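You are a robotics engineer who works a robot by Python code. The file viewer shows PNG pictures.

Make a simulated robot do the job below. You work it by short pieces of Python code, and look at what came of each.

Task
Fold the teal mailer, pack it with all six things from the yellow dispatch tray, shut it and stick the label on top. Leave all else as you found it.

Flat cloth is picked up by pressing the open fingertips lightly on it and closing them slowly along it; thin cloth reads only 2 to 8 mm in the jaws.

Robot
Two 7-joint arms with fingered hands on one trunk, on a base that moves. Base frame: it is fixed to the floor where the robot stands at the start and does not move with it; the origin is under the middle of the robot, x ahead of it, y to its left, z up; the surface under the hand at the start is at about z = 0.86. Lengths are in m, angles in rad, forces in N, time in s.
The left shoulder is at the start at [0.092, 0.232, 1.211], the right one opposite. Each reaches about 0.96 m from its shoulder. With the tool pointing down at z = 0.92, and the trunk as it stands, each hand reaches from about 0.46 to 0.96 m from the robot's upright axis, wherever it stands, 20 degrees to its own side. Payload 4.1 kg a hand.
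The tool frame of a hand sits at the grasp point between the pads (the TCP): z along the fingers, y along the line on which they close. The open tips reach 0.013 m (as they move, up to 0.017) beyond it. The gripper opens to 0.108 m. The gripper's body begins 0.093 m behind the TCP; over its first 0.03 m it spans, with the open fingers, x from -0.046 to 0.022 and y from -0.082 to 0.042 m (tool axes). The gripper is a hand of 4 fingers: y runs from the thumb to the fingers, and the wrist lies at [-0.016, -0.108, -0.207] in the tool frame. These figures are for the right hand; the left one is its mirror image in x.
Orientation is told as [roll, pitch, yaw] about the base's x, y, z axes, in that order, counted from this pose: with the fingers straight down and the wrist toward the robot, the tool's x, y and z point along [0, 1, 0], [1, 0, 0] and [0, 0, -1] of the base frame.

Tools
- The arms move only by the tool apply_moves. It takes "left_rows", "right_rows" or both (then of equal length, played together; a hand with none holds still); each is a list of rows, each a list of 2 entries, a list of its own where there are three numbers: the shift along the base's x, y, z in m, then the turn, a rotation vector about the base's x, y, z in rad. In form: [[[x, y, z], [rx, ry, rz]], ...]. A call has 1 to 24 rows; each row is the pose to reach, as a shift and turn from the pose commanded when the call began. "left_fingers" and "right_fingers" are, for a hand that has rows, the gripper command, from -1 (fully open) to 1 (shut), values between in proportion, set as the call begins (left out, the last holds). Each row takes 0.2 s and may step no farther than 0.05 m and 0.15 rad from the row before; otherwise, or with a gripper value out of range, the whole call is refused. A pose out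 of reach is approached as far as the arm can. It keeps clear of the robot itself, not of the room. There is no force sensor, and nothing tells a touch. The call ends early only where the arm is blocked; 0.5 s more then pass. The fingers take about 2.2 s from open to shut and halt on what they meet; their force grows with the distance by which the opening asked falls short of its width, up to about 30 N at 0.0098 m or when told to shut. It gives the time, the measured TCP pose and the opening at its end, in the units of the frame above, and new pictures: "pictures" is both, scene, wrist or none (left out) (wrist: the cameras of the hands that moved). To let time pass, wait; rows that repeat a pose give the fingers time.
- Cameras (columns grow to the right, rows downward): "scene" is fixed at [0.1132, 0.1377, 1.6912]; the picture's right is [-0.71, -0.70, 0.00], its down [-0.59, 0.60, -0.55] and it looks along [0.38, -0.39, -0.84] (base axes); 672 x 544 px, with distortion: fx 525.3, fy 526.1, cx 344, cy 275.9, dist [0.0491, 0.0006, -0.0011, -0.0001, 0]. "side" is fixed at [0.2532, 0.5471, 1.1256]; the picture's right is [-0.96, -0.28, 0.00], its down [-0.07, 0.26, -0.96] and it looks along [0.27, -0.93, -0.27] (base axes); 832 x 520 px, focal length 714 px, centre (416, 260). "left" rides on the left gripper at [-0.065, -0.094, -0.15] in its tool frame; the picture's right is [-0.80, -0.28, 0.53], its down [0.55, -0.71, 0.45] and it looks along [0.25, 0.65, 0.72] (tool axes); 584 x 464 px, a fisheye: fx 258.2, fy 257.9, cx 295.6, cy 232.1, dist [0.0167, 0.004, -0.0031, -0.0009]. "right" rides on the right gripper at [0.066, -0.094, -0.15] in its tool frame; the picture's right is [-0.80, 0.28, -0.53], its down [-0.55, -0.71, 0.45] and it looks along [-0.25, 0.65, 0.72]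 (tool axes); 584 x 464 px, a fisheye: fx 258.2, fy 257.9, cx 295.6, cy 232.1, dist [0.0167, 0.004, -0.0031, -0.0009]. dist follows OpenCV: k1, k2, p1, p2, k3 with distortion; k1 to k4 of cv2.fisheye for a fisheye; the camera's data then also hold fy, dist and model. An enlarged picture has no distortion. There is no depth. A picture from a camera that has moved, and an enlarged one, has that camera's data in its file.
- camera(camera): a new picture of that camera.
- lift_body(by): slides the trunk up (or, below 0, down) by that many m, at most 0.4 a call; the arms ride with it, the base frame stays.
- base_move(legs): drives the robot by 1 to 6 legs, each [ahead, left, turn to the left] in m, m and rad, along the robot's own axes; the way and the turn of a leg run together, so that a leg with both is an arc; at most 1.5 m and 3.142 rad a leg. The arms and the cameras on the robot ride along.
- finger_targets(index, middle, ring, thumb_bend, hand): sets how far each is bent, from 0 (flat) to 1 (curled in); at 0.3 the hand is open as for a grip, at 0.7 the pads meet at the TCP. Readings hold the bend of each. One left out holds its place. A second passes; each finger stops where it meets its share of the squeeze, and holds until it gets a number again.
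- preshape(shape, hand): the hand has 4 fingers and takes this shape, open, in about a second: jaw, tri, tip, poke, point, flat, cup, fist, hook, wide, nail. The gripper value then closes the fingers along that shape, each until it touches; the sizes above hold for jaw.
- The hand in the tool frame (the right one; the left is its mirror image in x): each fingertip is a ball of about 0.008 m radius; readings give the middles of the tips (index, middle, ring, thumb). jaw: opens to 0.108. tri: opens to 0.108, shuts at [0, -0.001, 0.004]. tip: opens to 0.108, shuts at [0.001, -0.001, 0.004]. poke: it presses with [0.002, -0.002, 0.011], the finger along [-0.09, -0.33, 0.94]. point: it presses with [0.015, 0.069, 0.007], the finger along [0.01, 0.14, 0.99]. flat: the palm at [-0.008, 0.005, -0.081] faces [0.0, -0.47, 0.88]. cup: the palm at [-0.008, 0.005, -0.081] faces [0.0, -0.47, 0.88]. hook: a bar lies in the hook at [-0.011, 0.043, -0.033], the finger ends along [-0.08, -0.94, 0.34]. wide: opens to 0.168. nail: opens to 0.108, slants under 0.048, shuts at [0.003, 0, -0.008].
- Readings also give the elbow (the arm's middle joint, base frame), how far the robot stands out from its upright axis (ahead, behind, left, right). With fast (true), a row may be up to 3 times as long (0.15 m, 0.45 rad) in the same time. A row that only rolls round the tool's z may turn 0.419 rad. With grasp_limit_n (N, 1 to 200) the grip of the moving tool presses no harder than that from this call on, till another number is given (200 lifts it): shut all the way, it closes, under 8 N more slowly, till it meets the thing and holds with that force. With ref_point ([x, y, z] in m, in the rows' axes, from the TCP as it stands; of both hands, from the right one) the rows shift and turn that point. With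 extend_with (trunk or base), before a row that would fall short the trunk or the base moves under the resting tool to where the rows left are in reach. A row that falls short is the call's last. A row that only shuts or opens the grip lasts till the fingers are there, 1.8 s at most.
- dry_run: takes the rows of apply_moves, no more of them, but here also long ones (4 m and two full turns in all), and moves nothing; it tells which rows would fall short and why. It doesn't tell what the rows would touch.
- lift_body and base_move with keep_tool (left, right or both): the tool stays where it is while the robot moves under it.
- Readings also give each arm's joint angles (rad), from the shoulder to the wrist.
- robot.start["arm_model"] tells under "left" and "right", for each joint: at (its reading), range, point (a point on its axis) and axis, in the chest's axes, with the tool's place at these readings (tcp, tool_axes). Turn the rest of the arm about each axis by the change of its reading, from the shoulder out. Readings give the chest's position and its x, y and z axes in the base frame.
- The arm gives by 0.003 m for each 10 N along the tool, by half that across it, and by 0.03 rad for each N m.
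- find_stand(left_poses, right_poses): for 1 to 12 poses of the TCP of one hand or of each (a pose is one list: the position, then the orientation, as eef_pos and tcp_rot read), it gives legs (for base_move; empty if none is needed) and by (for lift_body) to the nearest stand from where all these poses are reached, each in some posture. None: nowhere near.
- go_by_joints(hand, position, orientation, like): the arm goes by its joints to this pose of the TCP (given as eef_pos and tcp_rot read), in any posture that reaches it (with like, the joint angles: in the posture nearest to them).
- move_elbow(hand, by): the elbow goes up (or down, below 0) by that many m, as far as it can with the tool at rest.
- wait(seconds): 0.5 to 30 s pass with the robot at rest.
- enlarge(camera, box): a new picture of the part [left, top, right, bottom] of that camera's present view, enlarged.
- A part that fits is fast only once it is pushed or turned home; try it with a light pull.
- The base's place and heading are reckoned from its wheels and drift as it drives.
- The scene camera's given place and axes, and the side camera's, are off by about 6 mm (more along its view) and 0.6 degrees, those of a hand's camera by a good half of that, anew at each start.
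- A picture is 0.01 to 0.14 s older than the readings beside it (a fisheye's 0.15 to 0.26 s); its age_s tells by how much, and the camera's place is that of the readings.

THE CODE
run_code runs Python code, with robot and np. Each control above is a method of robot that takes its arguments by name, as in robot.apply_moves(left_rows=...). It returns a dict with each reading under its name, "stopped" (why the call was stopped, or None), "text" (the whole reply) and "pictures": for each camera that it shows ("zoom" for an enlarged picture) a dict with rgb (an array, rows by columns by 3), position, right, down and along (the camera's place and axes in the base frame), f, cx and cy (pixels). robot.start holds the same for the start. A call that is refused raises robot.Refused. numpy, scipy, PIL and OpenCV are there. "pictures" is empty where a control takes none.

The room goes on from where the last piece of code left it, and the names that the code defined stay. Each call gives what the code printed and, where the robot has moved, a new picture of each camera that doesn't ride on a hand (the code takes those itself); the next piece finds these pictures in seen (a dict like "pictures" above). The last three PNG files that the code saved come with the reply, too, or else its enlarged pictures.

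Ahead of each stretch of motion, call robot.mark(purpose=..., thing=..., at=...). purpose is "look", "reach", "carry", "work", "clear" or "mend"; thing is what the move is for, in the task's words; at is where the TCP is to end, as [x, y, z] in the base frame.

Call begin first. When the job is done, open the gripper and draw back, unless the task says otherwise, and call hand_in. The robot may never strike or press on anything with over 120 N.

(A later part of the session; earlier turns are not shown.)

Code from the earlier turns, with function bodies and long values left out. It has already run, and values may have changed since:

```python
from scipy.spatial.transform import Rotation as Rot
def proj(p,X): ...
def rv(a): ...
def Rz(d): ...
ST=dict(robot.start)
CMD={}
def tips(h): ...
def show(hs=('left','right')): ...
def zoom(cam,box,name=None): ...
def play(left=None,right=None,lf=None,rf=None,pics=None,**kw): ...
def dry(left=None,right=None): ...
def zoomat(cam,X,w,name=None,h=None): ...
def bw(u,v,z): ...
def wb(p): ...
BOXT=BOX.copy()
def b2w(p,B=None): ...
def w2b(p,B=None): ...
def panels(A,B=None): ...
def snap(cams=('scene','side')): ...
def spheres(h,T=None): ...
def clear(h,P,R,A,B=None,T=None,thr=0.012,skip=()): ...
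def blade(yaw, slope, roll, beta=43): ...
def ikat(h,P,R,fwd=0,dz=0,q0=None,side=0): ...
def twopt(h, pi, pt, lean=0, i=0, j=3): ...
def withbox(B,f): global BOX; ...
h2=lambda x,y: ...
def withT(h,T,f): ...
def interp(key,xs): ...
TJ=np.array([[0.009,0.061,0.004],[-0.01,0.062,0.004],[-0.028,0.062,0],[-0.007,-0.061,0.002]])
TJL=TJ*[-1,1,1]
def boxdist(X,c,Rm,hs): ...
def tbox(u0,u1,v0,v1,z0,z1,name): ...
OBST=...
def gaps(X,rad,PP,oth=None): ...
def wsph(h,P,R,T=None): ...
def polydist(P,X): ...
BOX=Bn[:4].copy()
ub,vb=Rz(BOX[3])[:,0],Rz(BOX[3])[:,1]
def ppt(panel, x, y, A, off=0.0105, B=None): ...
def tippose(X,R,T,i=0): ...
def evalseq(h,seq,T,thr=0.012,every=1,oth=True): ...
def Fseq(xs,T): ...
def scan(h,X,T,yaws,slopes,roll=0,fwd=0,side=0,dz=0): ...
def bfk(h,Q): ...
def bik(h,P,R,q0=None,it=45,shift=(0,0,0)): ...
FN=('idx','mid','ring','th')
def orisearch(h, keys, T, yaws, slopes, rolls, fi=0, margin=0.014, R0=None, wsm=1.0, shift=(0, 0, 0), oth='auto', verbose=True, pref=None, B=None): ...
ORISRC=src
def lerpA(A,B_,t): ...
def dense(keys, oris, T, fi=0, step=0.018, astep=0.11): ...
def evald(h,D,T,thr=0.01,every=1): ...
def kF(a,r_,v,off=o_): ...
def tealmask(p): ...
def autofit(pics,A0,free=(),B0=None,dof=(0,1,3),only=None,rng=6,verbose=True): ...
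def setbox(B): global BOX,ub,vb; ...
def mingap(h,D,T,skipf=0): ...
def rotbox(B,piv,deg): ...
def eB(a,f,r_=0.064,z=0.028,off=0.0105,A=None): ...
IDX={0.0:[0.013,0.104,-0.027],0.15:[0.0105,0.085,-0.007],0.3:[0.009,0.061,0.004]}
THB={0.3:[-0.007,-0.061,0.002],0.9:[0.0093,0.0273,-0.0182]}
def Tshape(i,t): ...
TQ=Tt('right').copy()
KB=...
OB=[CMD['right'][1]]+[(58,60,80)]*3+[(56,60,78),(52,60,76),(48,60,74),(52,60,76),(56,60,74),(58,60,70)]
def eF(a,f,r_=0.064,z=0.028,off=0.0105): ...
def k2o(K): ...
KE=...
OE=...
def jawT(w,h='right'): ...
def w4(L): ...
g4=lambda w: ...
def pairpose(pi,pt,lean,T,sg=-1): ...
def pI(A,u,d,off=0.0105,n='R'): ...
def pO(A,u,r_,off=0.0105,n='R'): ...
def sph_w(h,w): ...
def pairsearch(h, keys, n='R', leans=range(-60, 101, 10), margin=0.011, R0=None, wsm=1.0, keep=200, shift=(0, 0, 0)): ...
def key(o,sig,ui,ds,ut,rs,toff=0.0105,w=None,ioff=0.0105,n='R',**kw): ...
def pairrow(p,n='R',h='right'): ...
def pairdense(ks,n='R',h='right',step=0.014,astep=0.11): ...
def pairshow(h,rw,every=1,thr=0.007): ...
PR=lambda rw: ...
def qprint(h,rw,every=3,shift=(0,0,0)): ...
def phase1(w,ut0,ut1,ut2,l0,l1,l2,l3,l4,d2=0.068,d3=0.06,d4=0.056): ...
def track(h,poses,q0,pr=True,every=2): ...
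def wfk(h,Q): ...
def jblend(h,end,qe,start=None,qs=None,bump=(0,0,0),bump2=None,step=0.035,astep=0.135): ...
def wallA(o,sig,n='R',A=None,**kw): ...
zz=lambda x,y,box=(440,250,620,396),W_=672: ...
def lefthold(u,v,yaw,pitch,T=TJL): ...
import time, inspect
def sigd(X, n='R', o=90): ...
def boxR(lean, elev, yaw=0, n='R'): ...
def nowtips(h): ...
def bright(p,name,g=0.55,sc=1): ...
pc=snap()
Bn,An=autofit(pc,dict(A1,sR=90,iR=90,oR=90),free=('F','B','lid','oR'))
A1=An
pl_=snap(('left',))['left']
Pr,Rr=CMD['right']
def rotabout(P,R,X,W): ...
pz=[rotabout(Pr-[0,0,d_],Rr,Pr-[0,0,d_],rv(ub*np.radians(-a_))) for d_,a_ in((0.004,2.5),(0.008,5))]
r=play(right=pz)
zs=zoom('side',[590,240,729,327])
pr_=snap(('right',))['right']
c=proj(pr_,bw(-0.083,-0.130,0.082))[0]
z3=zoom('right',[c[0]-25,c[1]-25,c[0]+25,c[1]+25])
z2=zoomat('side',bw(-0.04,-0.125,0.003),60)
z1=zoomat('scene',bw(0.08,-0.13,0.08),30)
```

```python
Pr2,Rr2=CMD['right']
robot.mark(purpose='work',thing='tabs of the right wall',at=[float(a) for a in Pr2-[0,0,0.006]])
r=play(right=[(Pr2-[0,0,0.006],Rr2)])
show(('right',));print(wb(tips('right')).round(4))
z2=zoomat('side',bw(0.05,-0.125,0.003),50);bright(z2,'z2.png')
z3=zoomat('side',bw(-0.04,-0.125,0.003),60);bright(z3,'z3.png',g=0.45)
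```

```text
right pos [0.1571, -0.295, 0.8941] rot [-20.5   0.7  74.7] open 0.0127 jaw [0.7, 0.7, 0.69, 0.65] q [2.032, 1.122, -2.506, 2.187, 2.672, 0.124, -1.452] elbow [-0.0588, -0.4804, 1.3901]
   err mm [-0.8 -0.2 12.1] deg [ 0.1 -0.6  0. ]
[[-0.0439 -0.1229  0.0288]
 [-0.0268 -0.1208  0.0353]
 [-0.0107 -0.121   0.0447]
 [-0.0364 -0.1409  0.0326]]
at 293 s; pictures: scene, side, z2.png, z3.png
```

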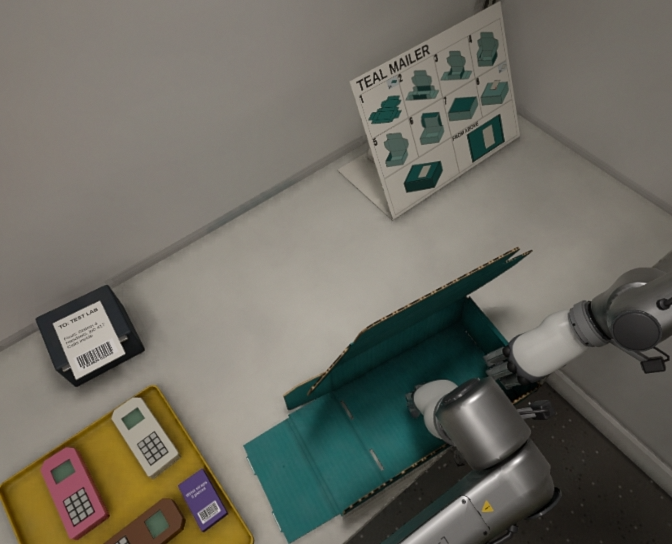

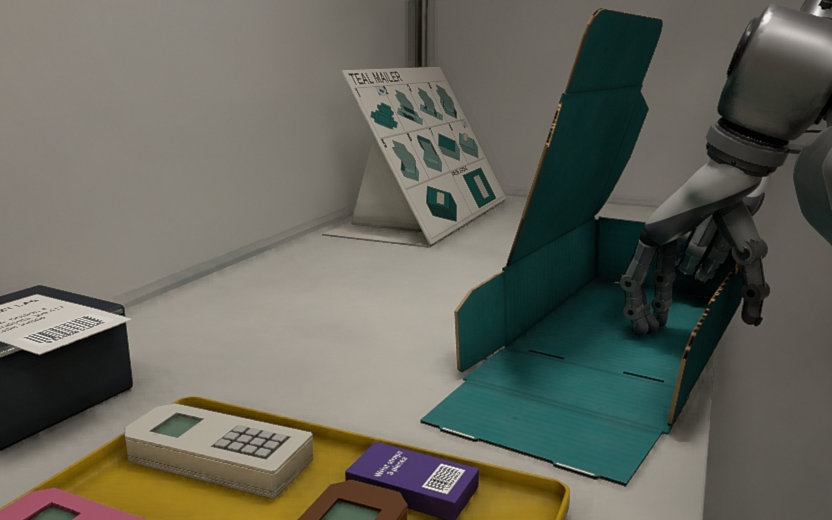

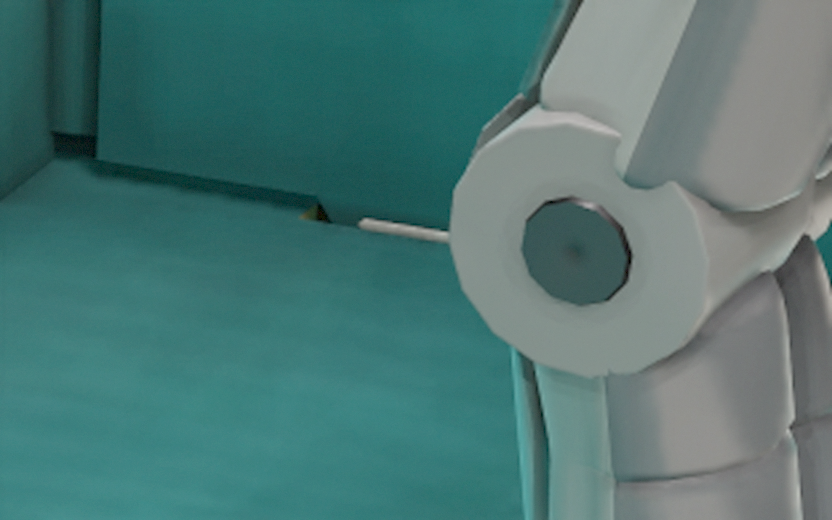

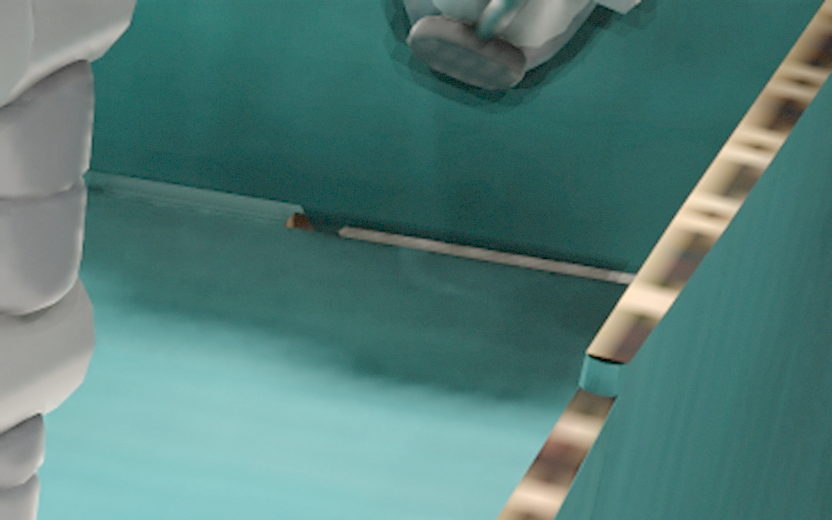

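```python
Pr2,Rr2=CMD['right']
robot.mark(purpose='work',thing='tabs of the right wall',at=[float(a) for a in Pr2+[0,0,0.012]])
r=play(right=[(Pr2+[0,0,0.012],Rr2)])
show(('right',));print(wb(tips('right')).round(4))
z2=zoomat('side',bw(0.05,-0.125,0.003),50);bright(z2,'z2.png')
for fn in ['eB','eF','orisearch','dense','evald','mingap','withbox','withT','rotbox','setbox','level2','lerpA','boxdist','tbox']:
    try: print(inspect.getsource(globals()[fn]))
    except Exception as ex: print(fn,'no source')
print(OBST)
```

```text
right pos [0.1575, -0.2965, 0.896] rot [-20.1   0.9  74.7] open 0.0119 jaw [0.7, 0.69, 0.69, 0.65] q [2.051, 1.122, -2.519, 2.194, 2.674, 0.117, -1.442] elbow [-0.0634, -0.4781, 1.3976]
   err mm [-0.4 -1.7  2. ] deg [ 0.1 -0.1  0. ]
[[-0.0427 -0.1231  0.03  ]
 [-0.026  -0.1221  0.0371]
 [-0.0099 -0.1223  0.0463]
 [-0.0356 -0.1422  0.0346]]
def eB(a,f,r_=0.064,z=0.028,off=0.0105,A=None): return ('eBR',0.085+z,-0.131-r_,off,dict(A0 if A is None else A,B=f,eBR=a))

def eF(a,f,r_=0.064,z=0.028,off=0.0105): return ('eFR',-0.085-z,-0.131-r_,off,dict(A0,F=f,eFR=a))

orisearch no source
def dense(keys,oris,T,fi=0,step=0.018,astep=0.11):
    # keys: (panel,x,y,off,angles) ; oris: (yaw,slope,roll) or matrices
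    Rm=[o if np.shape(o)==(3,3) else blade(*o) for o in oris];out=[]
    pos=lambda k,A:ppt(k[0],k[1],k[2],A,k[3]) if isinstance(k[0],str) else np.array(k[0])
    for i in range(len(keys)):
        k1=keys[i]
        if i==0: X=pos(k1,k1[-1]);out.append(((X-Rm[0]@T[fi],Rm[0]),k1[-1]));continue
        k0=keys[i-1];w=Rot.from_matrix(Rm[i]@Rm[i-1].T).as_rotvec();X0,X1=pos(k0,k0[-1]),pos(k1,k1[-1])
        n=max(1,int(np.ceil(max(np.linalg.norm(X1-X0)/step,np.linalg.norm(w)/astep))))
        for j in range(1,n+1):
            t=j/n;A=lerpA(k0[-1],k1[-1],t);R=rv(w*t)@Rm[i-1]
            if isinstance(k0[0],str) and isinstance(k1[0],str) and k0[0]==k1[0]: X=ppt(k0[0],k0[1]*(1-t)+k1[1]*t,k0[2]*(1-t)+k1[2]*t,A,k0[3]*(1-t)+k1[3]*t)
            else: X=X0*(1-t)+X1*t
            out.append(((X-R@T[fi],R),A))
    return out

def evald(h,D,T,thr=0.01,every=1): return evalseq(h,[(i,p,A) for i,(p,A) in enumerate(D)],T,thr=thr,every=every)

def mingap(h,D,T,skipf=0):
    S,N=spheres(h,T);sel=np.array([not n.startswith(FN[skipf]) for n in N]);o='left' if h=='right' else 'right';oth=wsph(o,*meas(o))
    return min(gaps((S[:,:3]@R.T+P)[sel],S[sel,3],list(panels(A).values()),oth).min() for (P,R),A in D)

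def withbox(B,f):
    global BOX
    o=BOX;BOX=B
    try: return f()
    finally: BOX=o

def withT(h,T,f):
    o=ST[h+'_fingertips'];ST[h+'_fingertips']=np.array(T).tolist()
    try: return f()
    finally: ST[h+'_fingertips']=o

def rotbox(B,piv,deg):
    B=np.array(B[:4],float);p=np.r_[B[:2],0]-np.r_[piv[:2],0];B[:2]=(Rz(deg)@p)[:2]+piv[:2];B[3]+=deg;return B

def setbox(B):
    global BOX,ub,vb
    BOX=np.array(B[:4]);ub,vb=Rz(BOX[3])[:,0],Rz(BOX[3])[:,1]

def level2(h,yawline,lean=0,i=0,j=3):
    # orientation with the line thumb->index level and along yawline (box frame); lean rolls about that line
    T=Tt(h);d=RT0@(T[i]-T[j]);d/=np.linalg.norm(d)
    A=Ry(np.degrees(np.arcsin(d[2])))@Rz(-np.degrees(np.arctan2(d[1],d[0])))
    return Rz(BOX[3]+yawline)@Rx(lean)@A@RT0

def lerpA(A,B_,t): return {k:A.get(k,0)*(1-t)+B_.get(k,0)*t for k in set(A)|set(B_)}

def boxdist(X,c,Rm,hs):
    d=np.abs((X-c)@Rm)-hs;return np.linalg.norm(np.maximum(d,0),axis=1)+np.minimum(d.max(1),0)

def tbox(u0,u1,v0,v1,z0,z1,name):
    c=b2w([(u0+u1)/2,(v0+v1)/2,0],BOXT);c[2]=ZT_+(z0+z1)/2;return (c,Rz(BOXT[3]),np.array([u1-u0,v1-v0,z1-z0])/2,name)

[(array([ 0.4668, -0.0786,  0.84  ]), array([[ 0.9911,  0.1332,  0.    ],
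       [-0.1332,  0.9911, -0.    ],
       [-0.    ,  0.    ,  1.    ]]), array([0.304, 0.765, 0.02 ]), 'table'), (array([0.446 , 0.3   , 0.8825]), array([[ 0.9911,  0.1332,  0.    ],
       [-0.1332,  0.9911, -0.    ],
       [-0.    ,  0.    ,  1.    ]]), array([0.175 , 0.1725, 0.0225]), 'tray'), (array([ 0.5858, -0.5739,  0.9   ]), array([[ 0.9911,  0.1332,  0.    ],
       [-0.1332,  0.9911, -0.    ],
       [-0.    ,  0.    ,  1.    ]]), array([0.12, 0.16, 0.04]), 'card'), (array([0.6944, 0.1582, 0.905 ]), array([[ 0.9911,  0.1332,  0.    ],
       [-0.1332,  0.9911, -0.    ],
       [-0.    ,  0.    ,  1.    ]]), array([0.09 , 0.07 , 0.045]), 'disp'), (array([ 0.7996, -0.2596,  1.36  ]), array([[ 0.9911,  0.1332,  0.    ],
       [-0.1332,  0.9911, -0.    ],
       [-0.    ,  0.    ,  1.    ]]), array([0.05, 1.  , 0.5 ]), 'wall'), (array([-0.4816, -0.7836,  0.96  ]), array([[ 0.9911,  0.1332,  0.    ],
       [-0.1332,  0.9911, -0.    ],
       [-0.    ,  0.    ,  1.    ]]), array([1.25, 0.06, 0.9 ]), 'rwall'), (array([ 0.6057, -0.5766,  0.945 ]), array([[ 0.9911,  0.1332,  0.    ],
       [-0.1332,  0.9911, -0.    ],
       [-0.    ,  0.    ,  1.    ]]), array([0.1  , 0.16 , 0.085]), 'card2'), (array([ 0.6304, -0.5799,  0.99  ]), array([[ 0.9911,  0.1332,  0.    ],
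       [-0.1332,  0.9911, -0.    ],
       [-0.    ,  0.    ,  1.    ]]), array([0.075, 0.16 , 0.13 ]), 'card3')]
at 294 s; pictures: scene, side, z2.png
```

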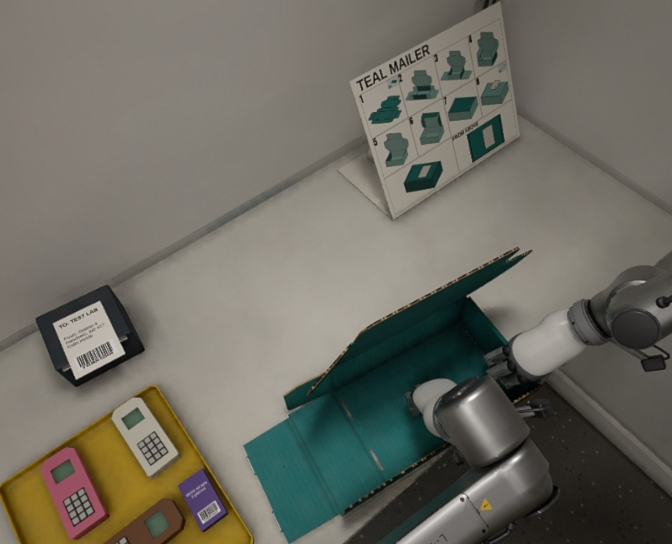

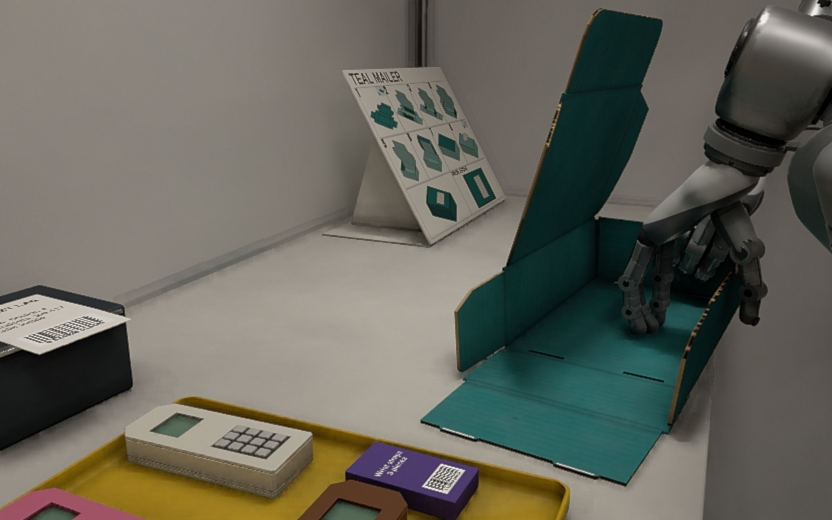

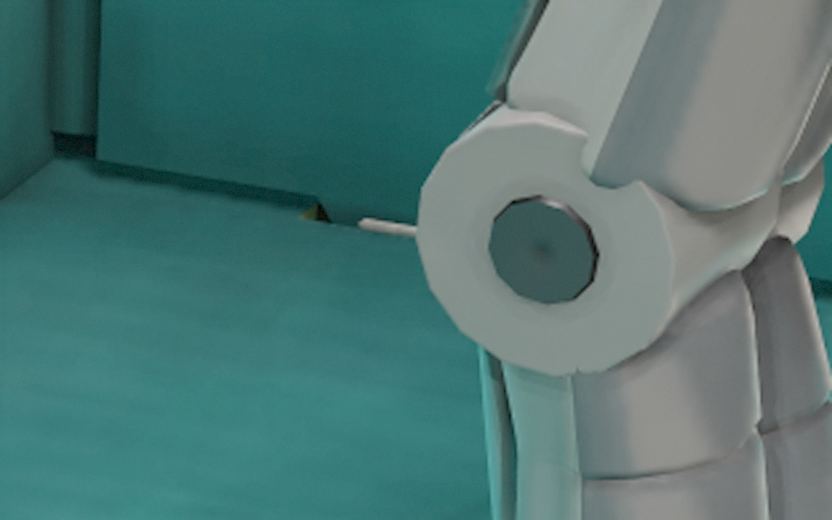

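```python
def kp(K):
    for k in K: print('  ',k[0] if isinstance(k[0],str) else wb(k[0]).round(3),[round(float(a),4) for a in k[1:-1]],{a:round(float(b)) for a,b in k[-1].items() if a in('F','B','eBR','eFR','eBL','eFL','oL','sL')})
print('KB');kp(KB);print(OB)
print('KE');kp(KE);print(OE)
print('TQ',TQ);print('TJ',TJ);print('TJL',TJL)
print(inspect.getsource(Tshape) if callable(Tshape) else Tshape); print(IDX);print(THB)
print(ORISRC[:3500] if isinstance(ORISRC,str) else ORISRC)
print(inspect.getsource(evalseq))
```

```text
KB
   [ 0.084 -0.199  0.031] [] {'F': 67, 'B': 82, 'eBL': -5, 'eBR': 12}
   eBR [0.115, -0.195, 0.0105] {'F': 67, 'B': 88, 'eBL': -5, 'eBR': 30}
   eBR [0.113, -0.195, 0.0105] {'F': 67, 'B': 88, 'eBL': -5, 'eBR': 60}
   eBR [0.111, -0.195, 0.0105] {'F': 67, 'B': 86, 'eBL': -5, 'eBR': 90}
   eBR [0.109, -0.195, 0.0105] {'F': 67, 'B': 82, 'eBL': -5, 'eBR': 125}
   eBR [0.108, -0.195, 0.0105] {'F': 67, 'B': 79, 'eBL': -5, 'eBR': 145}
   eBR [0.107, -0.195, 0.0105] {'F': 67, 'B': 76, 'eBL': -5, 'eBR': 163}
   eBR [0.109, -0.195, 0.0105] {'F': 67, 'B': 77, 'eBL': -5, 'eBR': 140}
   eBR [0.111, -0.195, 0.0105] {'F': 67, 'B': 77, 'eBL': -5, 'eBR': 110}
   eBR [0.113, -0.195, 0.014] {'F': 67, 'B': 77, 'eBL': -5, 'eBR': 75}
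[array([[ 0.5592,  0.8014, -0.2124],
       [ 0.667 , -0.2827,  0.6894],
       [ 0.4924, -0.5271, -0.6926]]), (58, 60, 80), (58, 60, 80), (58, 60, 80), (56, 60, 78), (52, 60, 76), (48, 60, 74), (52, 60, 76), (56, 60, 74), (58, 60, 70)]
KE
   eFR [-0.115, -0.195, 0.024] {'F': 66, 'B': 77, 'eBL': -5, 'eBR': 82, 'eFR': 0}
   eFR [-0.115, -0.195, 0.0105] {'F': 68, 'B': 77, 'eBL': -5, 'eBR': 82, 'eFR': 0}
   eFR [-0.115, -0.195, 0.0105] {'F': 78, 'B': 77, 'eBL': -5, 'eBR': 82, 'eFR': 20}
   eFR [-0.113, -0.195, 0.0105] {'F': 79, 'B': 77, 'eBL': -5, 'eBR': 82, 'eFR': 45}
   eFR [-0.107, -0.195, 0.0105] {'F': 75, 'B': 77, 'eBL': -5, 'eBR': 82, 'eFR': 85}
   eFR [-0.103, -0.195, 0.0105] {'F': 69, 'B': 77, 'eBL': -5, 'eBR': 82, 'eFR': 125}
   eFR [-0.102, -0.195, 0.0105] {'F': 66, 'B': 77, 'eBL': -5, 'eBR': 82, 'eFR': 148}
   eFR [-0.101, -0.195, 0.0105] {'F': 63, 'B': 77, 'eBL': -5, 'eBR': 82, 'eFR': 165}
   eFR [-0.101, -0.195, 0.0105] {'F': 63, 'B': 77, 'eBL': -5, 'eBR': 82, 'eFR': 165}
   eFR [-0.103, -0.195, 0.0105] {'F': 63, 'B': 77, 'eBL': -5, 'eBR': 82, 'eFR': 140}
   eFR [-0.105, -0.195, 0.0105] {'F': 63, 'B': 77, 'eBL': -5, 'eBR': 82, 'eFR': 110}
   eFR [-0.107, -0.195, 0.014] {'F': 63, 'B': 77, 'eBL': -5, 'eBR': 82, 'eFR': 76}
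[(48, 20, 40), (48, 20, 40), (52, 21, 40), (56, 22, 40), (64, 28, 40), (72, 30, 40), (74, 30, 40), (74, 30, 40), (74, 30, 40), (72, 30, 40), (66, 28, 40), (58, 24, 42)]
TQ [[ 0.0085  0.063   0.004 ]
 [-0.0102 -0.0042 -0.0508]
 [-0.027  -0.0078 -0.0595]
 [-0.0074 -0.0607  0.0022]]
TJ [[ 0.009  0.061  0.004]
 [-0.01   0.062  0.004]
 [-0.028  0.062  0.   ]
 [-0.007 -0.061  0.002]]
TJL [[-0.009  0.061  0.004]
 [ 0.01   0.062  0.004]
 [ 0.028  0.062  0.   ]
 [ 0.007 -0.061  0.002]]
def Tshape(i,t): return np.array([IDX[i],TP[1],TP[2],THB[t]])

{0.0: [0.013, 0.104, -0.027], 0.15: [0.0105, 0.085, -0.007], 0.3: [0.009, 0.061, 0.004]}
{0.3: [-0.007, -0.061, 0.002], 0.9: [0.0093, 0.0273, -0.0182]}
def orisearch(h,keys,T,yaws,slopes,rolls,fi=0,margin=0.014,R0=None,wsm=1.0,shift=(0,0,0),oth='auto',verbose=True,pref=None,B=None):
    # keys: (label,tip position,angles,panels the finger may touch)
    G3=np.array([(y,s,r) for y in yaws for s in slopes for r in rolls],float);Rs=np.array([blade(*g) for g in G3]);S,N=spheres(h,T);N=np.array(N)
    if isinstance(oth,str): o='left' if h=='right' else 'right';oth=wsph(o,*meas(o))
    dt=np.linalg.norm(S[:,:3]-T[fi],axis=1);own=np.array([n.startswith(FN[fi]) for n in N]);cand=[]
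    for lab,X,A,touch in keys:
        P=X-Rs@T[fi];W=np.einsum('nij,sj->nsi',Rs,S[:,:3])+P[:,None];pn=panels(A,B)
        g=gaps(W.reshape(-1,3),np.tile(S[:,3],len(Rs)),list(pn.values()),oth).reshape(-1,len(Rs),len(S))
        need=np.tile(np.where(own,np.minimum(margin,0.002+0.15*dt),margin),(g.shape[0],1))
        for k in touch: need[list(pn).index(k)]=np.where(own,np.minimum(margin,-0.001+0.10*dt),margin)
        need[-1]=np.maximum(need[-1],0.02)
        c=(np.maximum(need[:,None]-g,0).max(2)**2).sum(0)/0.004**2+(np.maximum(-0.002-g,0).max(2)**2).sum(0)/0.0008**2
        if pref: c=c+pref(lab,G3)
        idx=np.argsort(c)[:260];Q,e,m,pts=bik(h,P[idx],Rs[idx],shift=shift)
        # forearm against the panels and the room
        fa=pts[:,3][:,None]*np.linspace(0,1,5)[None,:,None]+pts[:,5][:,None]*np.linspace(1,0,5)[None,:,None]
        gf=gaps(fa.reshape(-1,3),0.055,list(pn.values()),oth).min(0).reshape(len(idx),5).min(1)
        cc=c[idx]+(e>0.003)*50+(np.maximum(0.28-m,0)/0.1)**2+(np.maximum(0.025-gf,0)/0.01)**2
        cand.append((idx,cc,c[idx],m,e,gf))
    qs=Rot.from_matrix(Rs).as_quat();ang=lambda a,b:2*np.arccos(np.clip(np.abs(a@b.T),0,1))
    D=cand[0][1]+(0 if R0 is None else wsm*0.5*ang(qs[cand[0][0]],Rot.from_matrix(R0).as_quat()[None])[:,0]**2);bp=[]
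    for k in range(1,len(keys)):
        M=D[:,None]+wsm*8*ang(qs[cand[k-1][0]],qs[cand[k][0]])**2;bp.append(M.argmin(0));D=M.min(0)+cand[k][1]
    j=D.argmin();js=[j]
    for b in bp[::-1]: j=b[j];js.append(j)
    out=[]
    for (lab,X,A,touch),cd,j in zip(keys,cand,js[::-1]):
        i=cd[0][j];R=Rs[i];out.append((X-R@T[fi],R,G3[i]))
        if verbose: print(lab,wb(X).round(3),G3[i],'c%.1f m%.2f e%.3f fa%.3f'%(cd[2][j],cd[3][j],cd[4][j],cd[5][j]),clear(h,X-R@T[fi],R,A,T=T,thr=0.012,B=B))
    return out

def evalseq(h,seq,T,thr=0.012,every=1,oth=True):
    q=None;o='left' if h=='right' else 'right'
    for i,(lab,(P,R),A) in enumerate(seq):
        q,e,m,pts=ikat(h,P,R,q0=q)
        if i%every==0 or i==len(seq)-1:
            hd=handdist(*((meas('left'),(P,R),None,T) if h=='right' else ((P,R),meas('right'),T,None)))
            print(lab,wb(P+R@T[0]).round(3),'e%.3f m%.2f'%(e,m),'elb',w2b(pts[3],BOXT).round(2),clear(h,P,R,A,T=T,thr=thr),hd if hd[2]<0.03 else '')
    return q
at 294 s; pictures: none, as the robot has not moved
```

```python
def boxat(uT_,vT_,skew):
    p=b2w([uT_,vT_,0],BOXT);return np.array([p[0],p[1],BOX[2],BOXT[3]+skew])
def carry(pose,B0,B1):
    W=Rz(B1[3]-B0[3]);return W@(pose[0]-np.r_[B0[:2],0])+np.r_[B1[:2],0],W@pose[1]
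A0=dict(F=87,B=89,lid=16.7,wL=20,eBL=-5,eBR=90,eFR=90,oR=90,sR=90,iR=90)
BN=boxat(-0.125,0.0,14);BC=BOX.copy()
Pn=(CMD['right'][0]+[0,0,0.002],CMD['right'][1])
SL=[carry(Pn,BC,BC+(BN-BC)*t) for t in np.linspace(0,1,7)[1:]]
dry(right=SL);o_=track('right',SL,ST['right_joint angles'],every=1)
def hold(h,ui,vi,ut,vt,lean,T):
    pi,pt=bw(ui,vi,0.0102),bw(ut,vt,0.0102);return withT(h,T,lambda:twopt(h,pi,pt,lean))
def f():
    for lean in(-25,-15,0,15,25):
        for (ui,vi,ut,vt) in((0.018,0.024,0.02,-0.098),(0.02,0.028,-0.02,-0.088),(0.0,0.028,0.0,-0.095)):
            P,R=hold('right',ui,vi,ut,vt,lean,TJ);q,e,m,pts=ikat('right',P,R)
            print(lean,(ui,vi,ut,vt),wb(P+TJ@R.T)[:,2].round(3),'e%.3f m%.2f'%(e,m),q.round(1),'elb',w2b(pts[3],BOXT).round(2),clear('right',P,R,A0,T=TJ,thr=0.015,skip=('base',)))
withbox(BN,f)
```

```text
every row is in reach
right fingertips at the last pose, as now bent (base frame): [[0.201, -0.309, 0.89], [0.218, -0.306, 0.897], [0.233, -0.304, 0.906], [0.21, -0.327, 0.895]]
0 [ 2.01  1.15 -2.52  2.19  2.27  0.08 -1.13] m0.05 e0.000 dq0.41 wrist [-0.07 -0.24  0.24] elb [-0.38 -0.34  0.52]
1 [ 1.84  1.29 -2.34  2.18  1.67 -0.06 -0.7 ] m0.22 e0.000 dq0.60 wrist [-0.06 -0.25  0.24] elb [-0.4  -0.39  0.48]
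2 [ 1.27  1.41 -1.55  2.13  1.72 -0.49 -0.89] m0.38 e0.000 dq0.79 wrist [-0.04 -0.25  0.24] elb [-0.44 -0.44  0.38]
3 [ 1.09  1.38 -1.29  2.07  1.8  -0.64 -1.03] m0.44 e0.000 dq0.26 wrist [-0.02 -0.25  0.24] elb [-0.44 -0.45  0.34]
4 [ 0.97  1.33 -1.1   2.    1.84 -0.78 -1.14] m0.51 e0.000 dq0.19 wrist [-0.01 -0.26  0.24] elb [-0.44 -0.45  0.31]
5 [ 0.88  1.26 -0.95  1.94  1.85 -0.91 -1.23] m0.58 e0.000 dq0.16 wrist [ 0.01 -0.26  0.24] elb [-0.44 -0.44  0.29]
-25 (0.018, 0.024, 0.02, -0.098) [0.01  0.018 0.029 0.01 ] e0.000 m0.56 [ 1.   1.1 -1.2  2.   1.6 -0.6 -0.9] elb [-0.39 -0.4   0.26] iR/th3:12 iR/th2:12 table/idxT:2
-25 (0.02, 0.028, -0.02, -0.088) [0.01  0.018 0.029 0.01 ] e0.000 m0.09 [ 2.   0.8 -2.5  2.1  2.6  0.4 -1.2] elb [-0.31 -0.23  0.51] table/idxT:2
-25 (0.0, 0.028, 0.0, -0.095) [0.01  0.018 0.029 0.01 ] e0.000 m0.48 [ 1.   1.2 -1.3  2.   1.5 -0.5 -0.8] elb [-0.39 -0.41  0.29] table/idxT:2
-15 (0.018, 0.024, 0.02, -0.098) [0.01  0.015 0.024 0.01 ] e0.000 m0.67 [ 0.9  1.  -1.   1.8  1.7 -0.9 -0.9] elb [-0.37 -0.38  0.24] iR/th3:13 iR/th2:13 table/idxT:2
-15 (0.02, 0.028, -0.02, -0.088) [0.01  0.015 0.024 0.01 ] e0.000 m0.14 [ 1.9  0.9 -2.4  2.   2.3  0.2 -0.8] elb [-0.31 -0.25  0.5 ] table/idxT:2
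-15 (0.0, 0.028, 0.0, -0.095) [0.01  0.015 0.024 0.01 ] e0.000 m0.59 [ 1.   1.1 -1.1  1.9  1.6 -0.8 -0.8] elb [-0.38 -0.39  0.25] table/idxT:2
0 (0.018, 0.024, 0.02, -0.098) [0.01  0.01  0.014 0.01 ] e0.000 m0.80 [ 1.   0.9 -0.9  1.6  1.8 -1.2 -0.9] elb [-0.34 -0.34  0.23] iR/th3:13 iR/th2:13 wR/wrist:-32 lid/wrist:-21 lid/palm:2 lid/ring1:12 T/wrist:-12 table/midT:2
0 (0.02, 0.028, -0.02, -0.088) [0.01  0.01  0.014 0.01 ] e0.000 m0.63 [ 1.   1.  -1.1  1.9  1.6 -0.9 -0.4] elb [-0.37 -0.38  0.27] table/midT:2
0 (0.0, 0.028, 0.0, -0.095) [0.01  0.01  0.014 0.01 ] e0.000 m0.80 [ 1.   0.9 -0.9  1.7  1.8 -1.2 -0.8] elb [-0.35 -0.36  0.23] wR/wrist:-12 lid/wrist:-6 T/wrist:-2 table/midT:2
15 (0.018, 0.024, 0.02, -0.098) [0.01  0.005 0.004 0.01 ] e0.000 m0.58 [ 1.1  0.8 -1.   1.3  1.9 -1.4 -0.9] elb [-0.31 -0.29  0.24] B/palm:-2 B/ring1:-2 B/ring2:7 iR/th3:13 iR/th2:13 wR/wrist:-29 wR/cam:8 lid/wrist:-30 lid/palm:-20 T/wrist:0 table/ringT:-4
15 (0.02, 0.028, -0.02, -0.088) [0.01  0.005 0.004 0.01 ] e0.000 m0.82 [ 1.   0.9 -0.9  1.6  1.8 -1.2 -0.5] elb [-0.35 -0.35  0.22] B/palm:7 B/ring1:8 B/ring2:11 wR/wrist:-23 lid/wrist:-13 lid/palm:2 lid/ring1:5 T/wrist:-1 table/ringT:-4
15 (0.0, 0.028, 0.0, -0.095) [0.01  0.005 0.004 0.01 ] e0.000 m0.61 [ 1.1  0.8 -1.   1.5  1.9 -1.4 -0.8] elb [-0.32 -0.31  0.23] B/palm:13 wR/wrist:-49 lid/wrist:-42 lid/palm:-12 T/wrist:-12 table/ringT:-4
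25 (0.018, 0.024, 0.02, -0.098) [ 0.01   0.002 -0.002  0.01 ] e0.000 m0.43 [ 1.2  0.7 -1.   1.1  2.  -1.6 -0.9] elb [-0.29 -0.25  0.24] B/ring1:-10 B/palm:-8 B/ring2:1 iR/th3:13 iR/th2:13 wR/cam:-8 wR/wrist:-4 lid/palm:-15 lid/th1:-13 lid/cam:-9 table/ringT:-10
25 (0.02, 0.028, -0.02, -0.088) [ 0.01   0.002 -0.002  0.01 ] e0.000 m0.65 [ 1.   0.8 -0.9  1.5  1.9 -1.4 -0.5] elb [-0.33 -0.32  0.21] B/palm:-7 B/ring1:-5 B/ring2:5 wR/wrist:-51 wR/palm:0 lid/wrist:-29 lid/palm:-10 lid/ring1:-2 T/wrist:9 table/ringT:-10
25 (0.0, 0.028, 0.0, -0.095) [ 0.01   0.002 -0.002  0.01 ] e0.000 m0.47 [ 1.1  0.7 -1.   1.3  2.  -1.5 -0.8] elb [-0.3  -0.28  0.24] B/palm:-2 B/ring1:3 wR/wrist:-22 wR/cam:2 lid/wrist:-28 lid/palm:-19 T/wrist:15 table/ringT:-10
at 294 s; pictures: scene, side
```

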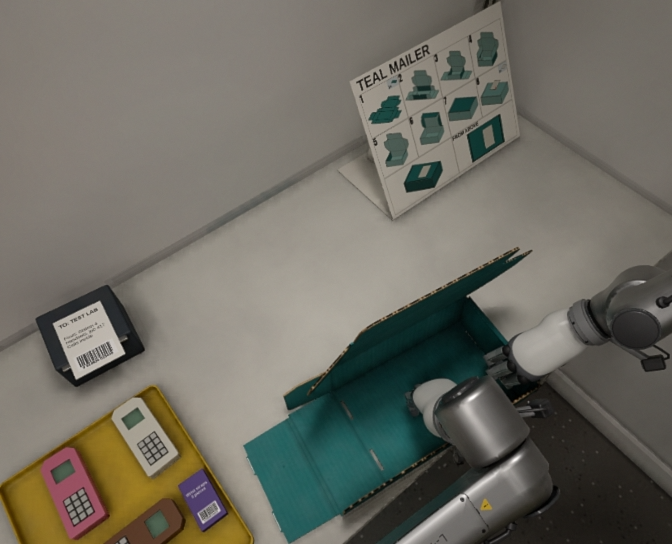

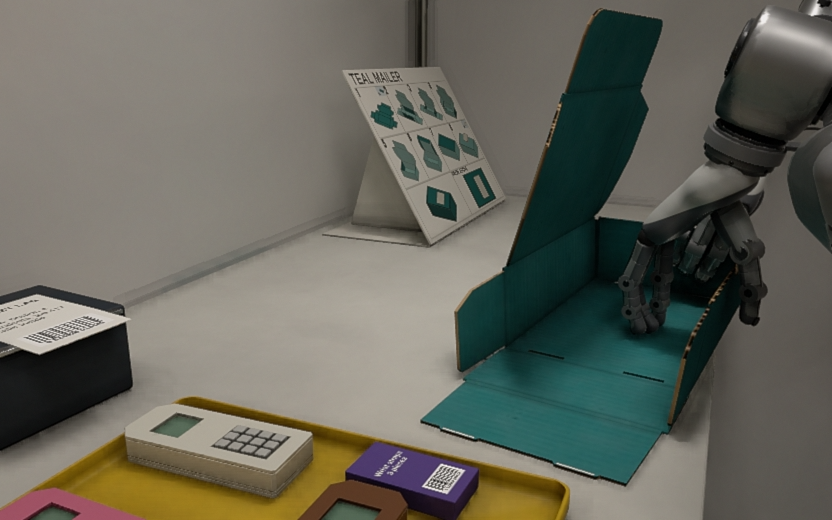

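```python
TQL=TQ*[-1,1,1]
HR=withbox(BN,lambda:hold('right',0.005,0.028,0.0,-0.092,-15,TJ))
OTH=wsph('right',HR[0],HR[1],TJ)
def kE(e,a,r_=0.064,z=0.028,off=0.0105,**kw):
    s=1 if e[1]=='B' else -1
    return (e,s*(0.085+z),0.131+r_,off,dict(A0,**{e:a},**kw))
def srch(K,T,yaws,slopes,rolls,**kw):
    return orisearch('left',[(k[0]+'%d'%k[-1][k[0]],ppt(k[0],k[1],k[2],k[-1],k[3]),k[-1],(k[0],)) for k in K],T,yaws,slopes,rolls,oth=OTH,**kw)
KBL=[kE('eBL',a,z=z) for a,z in((-5,0.034),(30,0.034),(60,0.034),(90,0.034),(125,0.034),(150,0.034),(173,0.034))]
t0=time.time()
s1=withbox(BN,lambda:srch(KBL,TQL,range(-110,1,10),range(20,81,10),range(-110,31,15)))
print(time.time()-t0)
KFL=[kE('eFL',a,z=z,eBL=86) for a,z in((0,0.034),(30,0.034),(60,0.034),(90,0.034),(125,0.034),(150,0.034),(173,0.034))]
s2=withbox(BN,lambda:srch(KFL,TQL,range(-140,1,10),range(10,81,10),range(-110,31,15)))
```

```text
eBL-5 [0.101 0.193 0.038] [ -60.   40. -110.] c0.0 m0.42 e0.000 fa0.108 eBL/idx3:1 eBL/idx2:1 eBL/idxT:2
eBL30 [0.062 0.191 0.039] [ -60.   40. -110.] c0.0 m0.30 e0.000 fa0.128 eBL/idxT:2 eBL/idx3:8 eBL/idx2:12
eBL60 [0.035 0.171 0.039] [ -60.   40. -110.] c0.0 m0.25 e0.000 fa0.143 eBL/idxT:2 eBL/idx3:11
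eBL90 [0.021 0.141 0.04 ] [ -60.   40. -110.] c0.0 m0.25 e0.000 fa0.127 eBL/idxT:2
eBL125 [0.027 0.102 0.04 ] [ -60.   40. -110.] c0.0 m0.32 e0.000 fa0.104 eBL/idxT:2 eBL/idx3:11
eBL150 [0.044 0.08  0.039] [ -50.   30. -110.] c0.0 m0.39 e0.000 fa0.057 eBL/idxT:2 eBL/idx3:10
eBL173 [0.067 0.068 0.039] [ -50.   30. -110.] c0.0 m0.47 e0.000 fa0.047 B/idxT:10 eBL/idxT:2 eBL/idx3:6 eBL/idx2:8
7.258854866027832
eFL0 [-0.097  0.194  0.038] [-70.  10. -35.] c0.0 m0.27 e0.000 fa0.144 eFL/idx3:2 eFL/idx2:2 eFL/idxT:2
eFL30 [-0.064  0.191  0.04 ] [-80.  20. -35.] c0.0 m0.23 e0.000 fa0.112 eFL/idxT:2 eFL/idx3:5 eFL/idx2:6
eFL60 [-0.036  0.171  0.041] [-90.  30. -50.] c0.0 m0.38 e0.000 fa0.094 eFL/idxT:2 eFL/idx3:6 eFL/idx2:9
eFL90 [-0.023  0.141  0.042] [-80.  30. -50.] c0.0 m0.32 e0.000 fa0.106 eFL/idxT:2 eFL/idx3:10
eFL125 [-0.028  0.102  0.042] [-80.  30. -50.] c0.0 m0.34 e0.000 fa0.104 eFL/idxT:2 eFL/idx3:10
eFL150 [-0.045  0.08   0.041] [-80.  30. -50.] c0.0 m0.32 e0.000 fa0.107 eFL/idxT:2 eFL/idx3:9
eFL173 [-0.068  0.068  0.039] [-90.  40. -50.] c0.0 m0.36 e0.000 fa0.061 F/idxT:10 eFL/idxT:2 eFL/idx3:8 eFL/idx2:12
at 294 s; pictures: none, as the robot has not moved
```

```python
def pframe(panel,x,y,A,side=-1,B=None):
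    c=ppt(panel,x,y,A,0,B);n=ppt(panel,x,y,A,-side*1.0,B)-c;return c,n/np.linalg.norm(n)
def leadpose(R,T,c,n,off,fis):
    X=T[list(fis)]@R.T;j=(X@n).argmin();return c+n*off-X[j],R
def psearch(h,keys,Rs,oth=None,fis=(0,1,2),margin=0.013,R0=None,R1=None,wsm=1.0,shift=(0,0,0),keep=220,labels=None,q0=None,wq=0.0,verbose=True):
    # keys: dict(lab,A,panel,xy=[(x,y),..],off,T,side,touch)
    cand=[];qs=Rot.from_matrix(Rs).as_quat()
    for k in keys:
        T=k['T'];S,N=spheres(h,T);N=np.array(N);A=k['A'];pn=panels(A);fi=list(k.get('fis',fis))
        dt=np.full(len(S),9.)
        for f_ in fi: m_=np.array([n.startswith(FN[f_]) for n in N]);dt[m_]=np.linalg.norm(S[m_,:3]-T[f_],axis=1)
        own=dt<1;PP=[];II=[];JJ=[];XY=[]
        for xy in k['xy']:
            c,n=pframe(k['panel'],xy[0],xy[1],A,k.get('side',-1));X=np.einsum('nij,sj->nsi',Rs,T[fi]);j=(X@n).argmin(1)
            PP.append(c+n*k.get('off',0.0105)-X[np.arange(len(Rs)),j]);II.append(np.arange(len(Rs)));JJ.append(j);XY.append(np.tile(xy,(len(Rs),1)))
        P=np.vstack(PP);I=np.concatenate(II);J=np.concatenate(JJ);XY=np.vstack(XY)
        W=np.einsum('nij,sj->nsi',Rs[I],S[:,:3])+P[:,None]
        g=gaps(W.reshape(-1,3),np.tile(S[:,3],len(P)),list(pn.values()),oth).reshape(-1,len(P),len(S))
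        need=np.tile(np.where(own,np.minimum(margin,0.002+0.15*dt),margin),(g.shape[0],1))
        for t in (k['panel'],)+tuple(k.get('touch',())): need[list(pn).index(t)]=np.where(own,np.minimum(margin,-0.001+0.10*dt),margin)
        if oth is not None: need[-1]=np.maximum(need[-1],0.02)
        c=(np.maximum(need[:,None]-g,0).max(2)**2).sum(0)/0.004**2+(np.maximum(-0.002-g,0).max(2)**2).sum(0)/0.0008**2
        if 'pref' in k: c=c+k['pref'](Rs[I])
        idx=np.argsort(c+np.random.RandomState(0).rand(len(c))*0.02)[:keep];Q,e,m,pts=bik(h,P[idx],Rs[I[idx]],shift=shift,q0=q0)
        fa=pts[:,3][:,None]*np.linspace(0,1,5)[None,:,None]+pts[:,5][:,None]*np.linspace(1,0,5)[None,:,None]
        gf=gaps(fa.reshape(-1,3),0.055,list(pn.values()),oth).min(0).reshape(len(idx),5).min(1)
        cc=c[idx]+(e>0.003)*50+(np.maximum(0.28-m,0)/0.1)**2+(np.maximum(0.025-gf,0)/0.01)**2
        cand.append(dict(I=I[idx],cc=cc,c=c[idx],m=m,e=e,gf=gf,P=P[idx],J=J[idx],XY=XY[idx],Q=Q,fi=fi))
    ang=lambda a,b:2*np.arccos(np.clip(np.abs(a@b.T),0,1));qq=lambda R:Rot.from_matrix(R).as_quat()[None]
    D=cand[0]['cc']+(0 if R0 is None else wsm*0.5*ang(qs[cand[0]['I']],qq(R0))[:,0]**2);bp=[]
    for a,b,ka_,kb_ in zip(cand,cand[1:],keys,keys[1:]):
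        same=ka_['panel']==kb_['panel']
        M=D[:,None]+wsm*(8 if same else 1)*ang(qs[a['I']],qs[b['I']])**2+same*(((a['XY'][:,None]-b['XY'][None])/0.02)**2).sum(2)*0.3+wq*((a['Q'][:,None]-b['Q'][None])**2).sum(2);bp.append(M.argmin(0));D=M.min(0)+b['cc']
    if R1 is not None: D=D+wsm*8*ang(qs[cand[-1]['I']],qq(R1))[:,0]**2
    j=D.argmin();js=[j];tot=D[j]
    for b in bp[::-1]: j=b[j];js.append(j)
    out=[]
    for k,cd,j in zip(keys,cand,js[::-1]):
        R=Rs[cd['I'][j]];out.append(dict(k,P=cd['P'][j],R=R,xy=cd['XY'][j],lead=cd['fi'][cd['J'][j]],q=cd['Q'][j],g=None if labels is None else labels[cd['I'][j]]))
        if verbose: print(k['lab'],out[-1]['g'],cd['XY'][j].round(3),FN[out[-1]['lead']],'c%.1f m%.2f e%.3f fa%.3f'%(cd['c'][j],cd['m'][j],cd['e'][j],cd['gf'][j]),cd['Q'][j].round(1),clear(h,cd['P'][j],R,k['A'],T=k['T'],thr=0.009))
    print('total',round(tot,1));return out
def grid(yaws,slopes,rolls):
    g=np.array([(y,s,r) for y in yaws for s in slopes for r in rolls]);return np.array([blade(*x) for x in g]),g
def ek(e,a,T,r_=0.064,z=0.034,fis=(0,1,2),**kw):
    s=1 if e[1]=='B' else -1
    return dict(lab='%s%d'%(e,a),A=dict(A0,**{e:a},**kw),panel=e,xy=[(s*(0.085+z),0.131+r_)],T=T,fis=fis)
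def f():
    Rs,g=grid(range(-130,1,10),range(20,81,10),range(-120,31,15))
    for T,fis in((TQL,(0,)),(jawT(0.066,'left'),(0,1,2))):
        K=[ek('eBL',a,T,fis=fis) for a in(-5,45,90,135,173)]+[ek('eFL',a,T,fis=fis,eBL=86) for a in(0,45,90,135,173)]
        psearch('left',K,Rs,OTH,labels=g,keep=300)
t0=time.time();withbox(BN,f);print(time.time()-t0)
```

```text
eBL-5 [-60  50 -30] [0.119 0.195] idx c0.0 m0.51 e0.000 fa0.123 [ 1.   1.  -1.   2.   1.1 -1.   0.9] eBL/idx3:2 eBL/idx2:2 eBL/idxT:2
eBL45 [-60  50 -30] [0.119 0.195] idx c0.0 m0.35 e0.000 fa0.117 [ 0.9  1.  -1.   2.2  1.  -1.1  1. ] eBL/idxT:3 eBL/idx3:6 eBL/idx2:8
eBL90 [-50  40 -15] [0.119 0.195] idx c0.0 m0.25 e0.000 fa0.116 [ 0.9  0.9 -1.2  2.3  0.5 -1.1  1.2] eBL/idxT:2 eBL/idx3:7
eBL135 [-40  40   0] [0.119 0.195] idx c0.0 m0.33 e0.000 fa0.087 [ 1.   0.7 -1.3  2.2  0.4 -1.3  1.3] eBL/idxT:3 eBL/idx3:7
eBL173 [-20  40  15] [0.119 0.195] idx c0.7 m0.48 e0.000 fa0.082 [ 1.3  0.6 -1.5  2.   0.5 -1.5  1.5] eBL/idxT:3 eBL/idx3:7
eFL0 [-80  20  15] [-0.119  0.195] idx c0.0 m0.23 e0.000 fa0.153 [ 0.7  1.2 -1.4  2.3 -0.  -0.2  0.8] eFL/idxT:3 eFL/idx3:5 eFL/idx2:6
eFL45 [-90  40  15] [-0.119  0.195] idx c0.0 m0.25 e0.000 fa0.145 [ 1.   1.1 -1.2  2.3  1.3 -0.7 -0.3] eFL/idxT:3 eFL/idx3:6 eFL/idx2:9
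eFL90 [-90  40  15] [-0.119  0.195] idx c0.0 m0.37 e0.000 fa0.099 [ 1.   1.  -1.2  2.1  1.3 -0.7 -0.3] eFL/idxT:2 eFL/idx3:7
eFL135 [-90  40  15] [-0.119  0.195] idx c0.0 m0.40 e0.000 fa0.058 [ 1.1  0.9 -1.2  2.1  1.2 -0.8 -0.1] eFL/idxT:2 eFL/idx3:5 eFL/idx2:6
eFL173 [-100   40    0] [-0.119  0.195] idx c0.0 m0.46 e0.000 fa0.030 [ 1.1  0.8 -1.1  2.1  1.4 -0.9 -0.1] eFL/idxT:2 eFL/idx3:4 eFL/idx2:5
total 5.3
eBL-5 [-40  50 -60] [0.119 0.195] ring c0.0 m0.49 e0.000 fa0.072 [ 0.9  0.8 -0.9  2.   0.8 -1.3  1.8] eBL/ringT:2 eBL/midT:6 eBL/ring3:8
eBL45 [-40  50 -60] [0.119 0.195] idx c0.0 m0.30 e0.000 fa0.108 [ 0.7  0.8 -0.9  2.2  0.7 -1.3  1.9] eBL/idxT:3 eBL/idx3:8 sL/ringT:9 iL/ringT:9
eBL90 [-30  50 -60] [0.119 0.195] idx c0.1 m0.28 e0.000 fa0.099 [ 0.7  0.6 -0.9  2.2  0.5 -1.6  2.1] eBL/idxT:2 eBL/idx3:9
eBL135 [-20  40 -45] [0.119 0.195] idx c0.0 m0.36 e0.000 fa0.080 [ 0.7  0.3 -1.   2.1  0.1 -1.6  1.9] eBL/idxT:3 eBL/idx3:7
eBL173 [-20  30 -45] [0.119 0.195] idx c4.0 m0.58 e0.000 fa0.047 [ 0.5  0.2 -0.9  1.9 -0.2 -1.4  1.7] base/ringT:7 B/mid2:3 B/mid1:3 B/mid3:3 eBL/mid3:-1 eBL/mid2:-1 eBL/mid1:1
eFL0 [  0  20 -30] [-0.119  0.195] idx c0.0 m0.30 e0.000 fa0.202 [-0.1 -0.  -1.   2.2 -1.  -1.4  1.4] eFL/idxT:3 eFL/midT:6 eFL/mid3:6
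eFL45 [-10  20 -30] [-0.119  0.195] idx c0.0 m0.26 e0.000 fa0.181 [ 0.1  0.1 -0.9  2.2 -0.7 -1.4  1.3] eFL/idxT:3 eFL/idx3:8
eFL90 [-20  30 -30] [-0.119  0.195] idx c0.0 m0.24 e0.000 fa0.142 [ 0.4  0.3 -1.   2.3 -0.3 -1.6  1.5] eFL/idxT:2 eFL/idx3:7
eFL135 [-20  30 -30] [-0.119  0.195] idx c0.0 m0.34 e0.000 fa0.128 [ 0.4  0.2 -1.   2.2 -0.3 -1.6  1.5] eFL/idxT:2 eFL/idx3:4 eFL/idx2:5
eFL173 [-30  40 -45] [-0.119  0.195] idx c0.0 m0.26 e0.000 fa0.124 [ 0.6  0.3 -1.1  2.3  0.  -1.7  1.8] F/ringT:9 eFL/idxT:2 eFL/midT:4 eFL/idx3:4
total 6.9
25.249601364135742
at 294 s; pictures: none, as the robot has not moved
```

```python
TW=jawT(0.066,'left')
def ek2(e,a,T,rs=(0.062,),zs=(0.034,0.044,0.054),fis=(0,),**kw):
    s=1 if e[1]=='B' else -1
    return dict(lab='%s%d'%(e,a),A=dict(A0,**{e:a},**kw),panel=e,xy=[(s*(0.085+z),0.131+r_) for z in zs for r_ in rs],T=T,fis=fis)
def f():
    global SB,SF
    Rs,g=grid(range(-60,21,10),range(20,61,8),range(-80,11,10))
    SB=psearch('left',[ek2('eBL',a,TW,fis=(0,1,2)) for a in(-5,25,55,90,125,150,173)],Rs,OTH,labels=g,keep=300)
    SF=psearch('left',[ek2('eFL',a,TW,fis=(0,1,2),eBL=86) for a in(0,30,60,90,125,150,173)],Rs,OTH,labels=g,keep=300,R0=SB[3]['R'])
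t0=time.time();withbox(BN,f);print(time.time()-t0)
```

```text
eBL-5 [-40  36 -40] [0.129 0.193] idx c0.0 m0.41 e0.000 fa0.120 [ 0.7  0.8 -0.9  2.1  0.5 -1.   1.5] eBL/idx3:1 eBL/idx2:1 eBL/idxT:2
eBL25 [-40  36 -40] [0.129 0.193] idx c0.0 m0.32 e0.000 fa0.132 [ 0.6  0.8 -0.9  2.2  0.5 -1.1  1.5] eBL/idxT:2 eBL/idx3:5 eBL/idx2:7
eBL55 [-40  36 -40] [0.129 0.193] idx c0.0 m0.26 e0.000 fa0.133 [ 0.6  0.8 -0.9  2.3  0.4 -1.2  1.6] eBL/idxT:3 eBL/idx3:7
eBL90 [-40  28 -40] [0.129 0.193] idx c0.0 m0.28 e0.000 fa0.105 [ 0.5  0.7 -0.9  2.2  0.1 -1.1  1.6] eBL/idxT:2 eBL/idx3:9
eBL125 [-30  28 -30] [0.139 0.193] idx c0.0 m0.34 e0.000 fa0.090 [ 0.6  0.5 -1.   2.2 -0.  -1.4  1.6] eBL/idxT:2 eBL/idx3:7
eBL150 [-20  28 -30] [0.139 0.193] idx c0.0 m0.47 e0.000 fa0.074 [ 0.6  0.3 -1.   2.  -0.1 -1.5  1.6] eBL/idxT:3 eBL/mid2:7 eBL/mid3:7
eBL173 [-10  20 -30] [0.139 0.193] idx c0.2 m0.52 e0.000 fa0.052 [ 0.5  0.1 -0.9  1.9 -0.5 -1.5  1.6] B/mid3:6 B/mid2:6 eBL/mid3:2 eBL/mid2:2 eBL/idxT:3 lid/mid2:8 lid/mid1:8
total 1.3
eFL0 [  0  20 -20] [-0.129  0.193] idx c0.0 m0.29 e0.000 fa0.204 [-0.1 -0.1 -1.   2.2 -1.  -1.5  1.1] eFL/idxT:3 eFL/mid2:4 eFL/mid3:4
eFL30 [  0  20 -20] [-0.129  0.193] idx c0.0 m0.32 e0.000 fa0.187 [-0.  -0.1 -0.9  2.2 -1.  -1.5  1.1] eFL/idxT:3 eFL/idx3:7
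eFL60 [  0  20 -20] [-0.129  0.193] idx c0.0 m0.35 e0.000 fa0.158 [ 0.1 -0.1 -0.9  2.1 -0.9 -1.5  1.2] eFL/idxT:2 eFL/idx3:7
eFL90 [-10  28 -20] [-0.129  0.193] idx c0.0 m0.30 e0.000 fa0.144 [ 0.3  0.1 -0.9  2.2 -0.5 -1.7  1.2] eFL/idxT:3 eFL/idx3:5 eFL/idx2:7
eFL125 [-10  28 -20] [-0.129  0.193] idx c0.0 m0.29 e0.000 fa0.135 [ 0.4  0.  -1.   2.1 -0.6 -1.7  1.2] eFL/idxT:3 eFL/idx2:3 eFL/idx3:3
eFL150 [  0  44 -10] [-0.139  0.193] idx c0.0 m0.26 e0.000 fa0.145 [ 1.6  0.4 -1.7  2.2  0.8 -1.7  2.6] eFL/idxT:2 eFL/idx3:3 eFL/idx2:4
eFL173 [  0  44 -10] [-0.139  0.193] idx c0.0 m0.25 e0.000 fa0.152 [ 1.6  0.4 -1.7  2.2  0.9 -1.8  2.6] F/ringT:6 F/midT:8 F/idx2:9 eFL/idxT:3 eFL/idx3:3 eFL/idx2:3
total 1.6
21.04163122177124
at 294 s; pictures: none, as the robot has not moved
```

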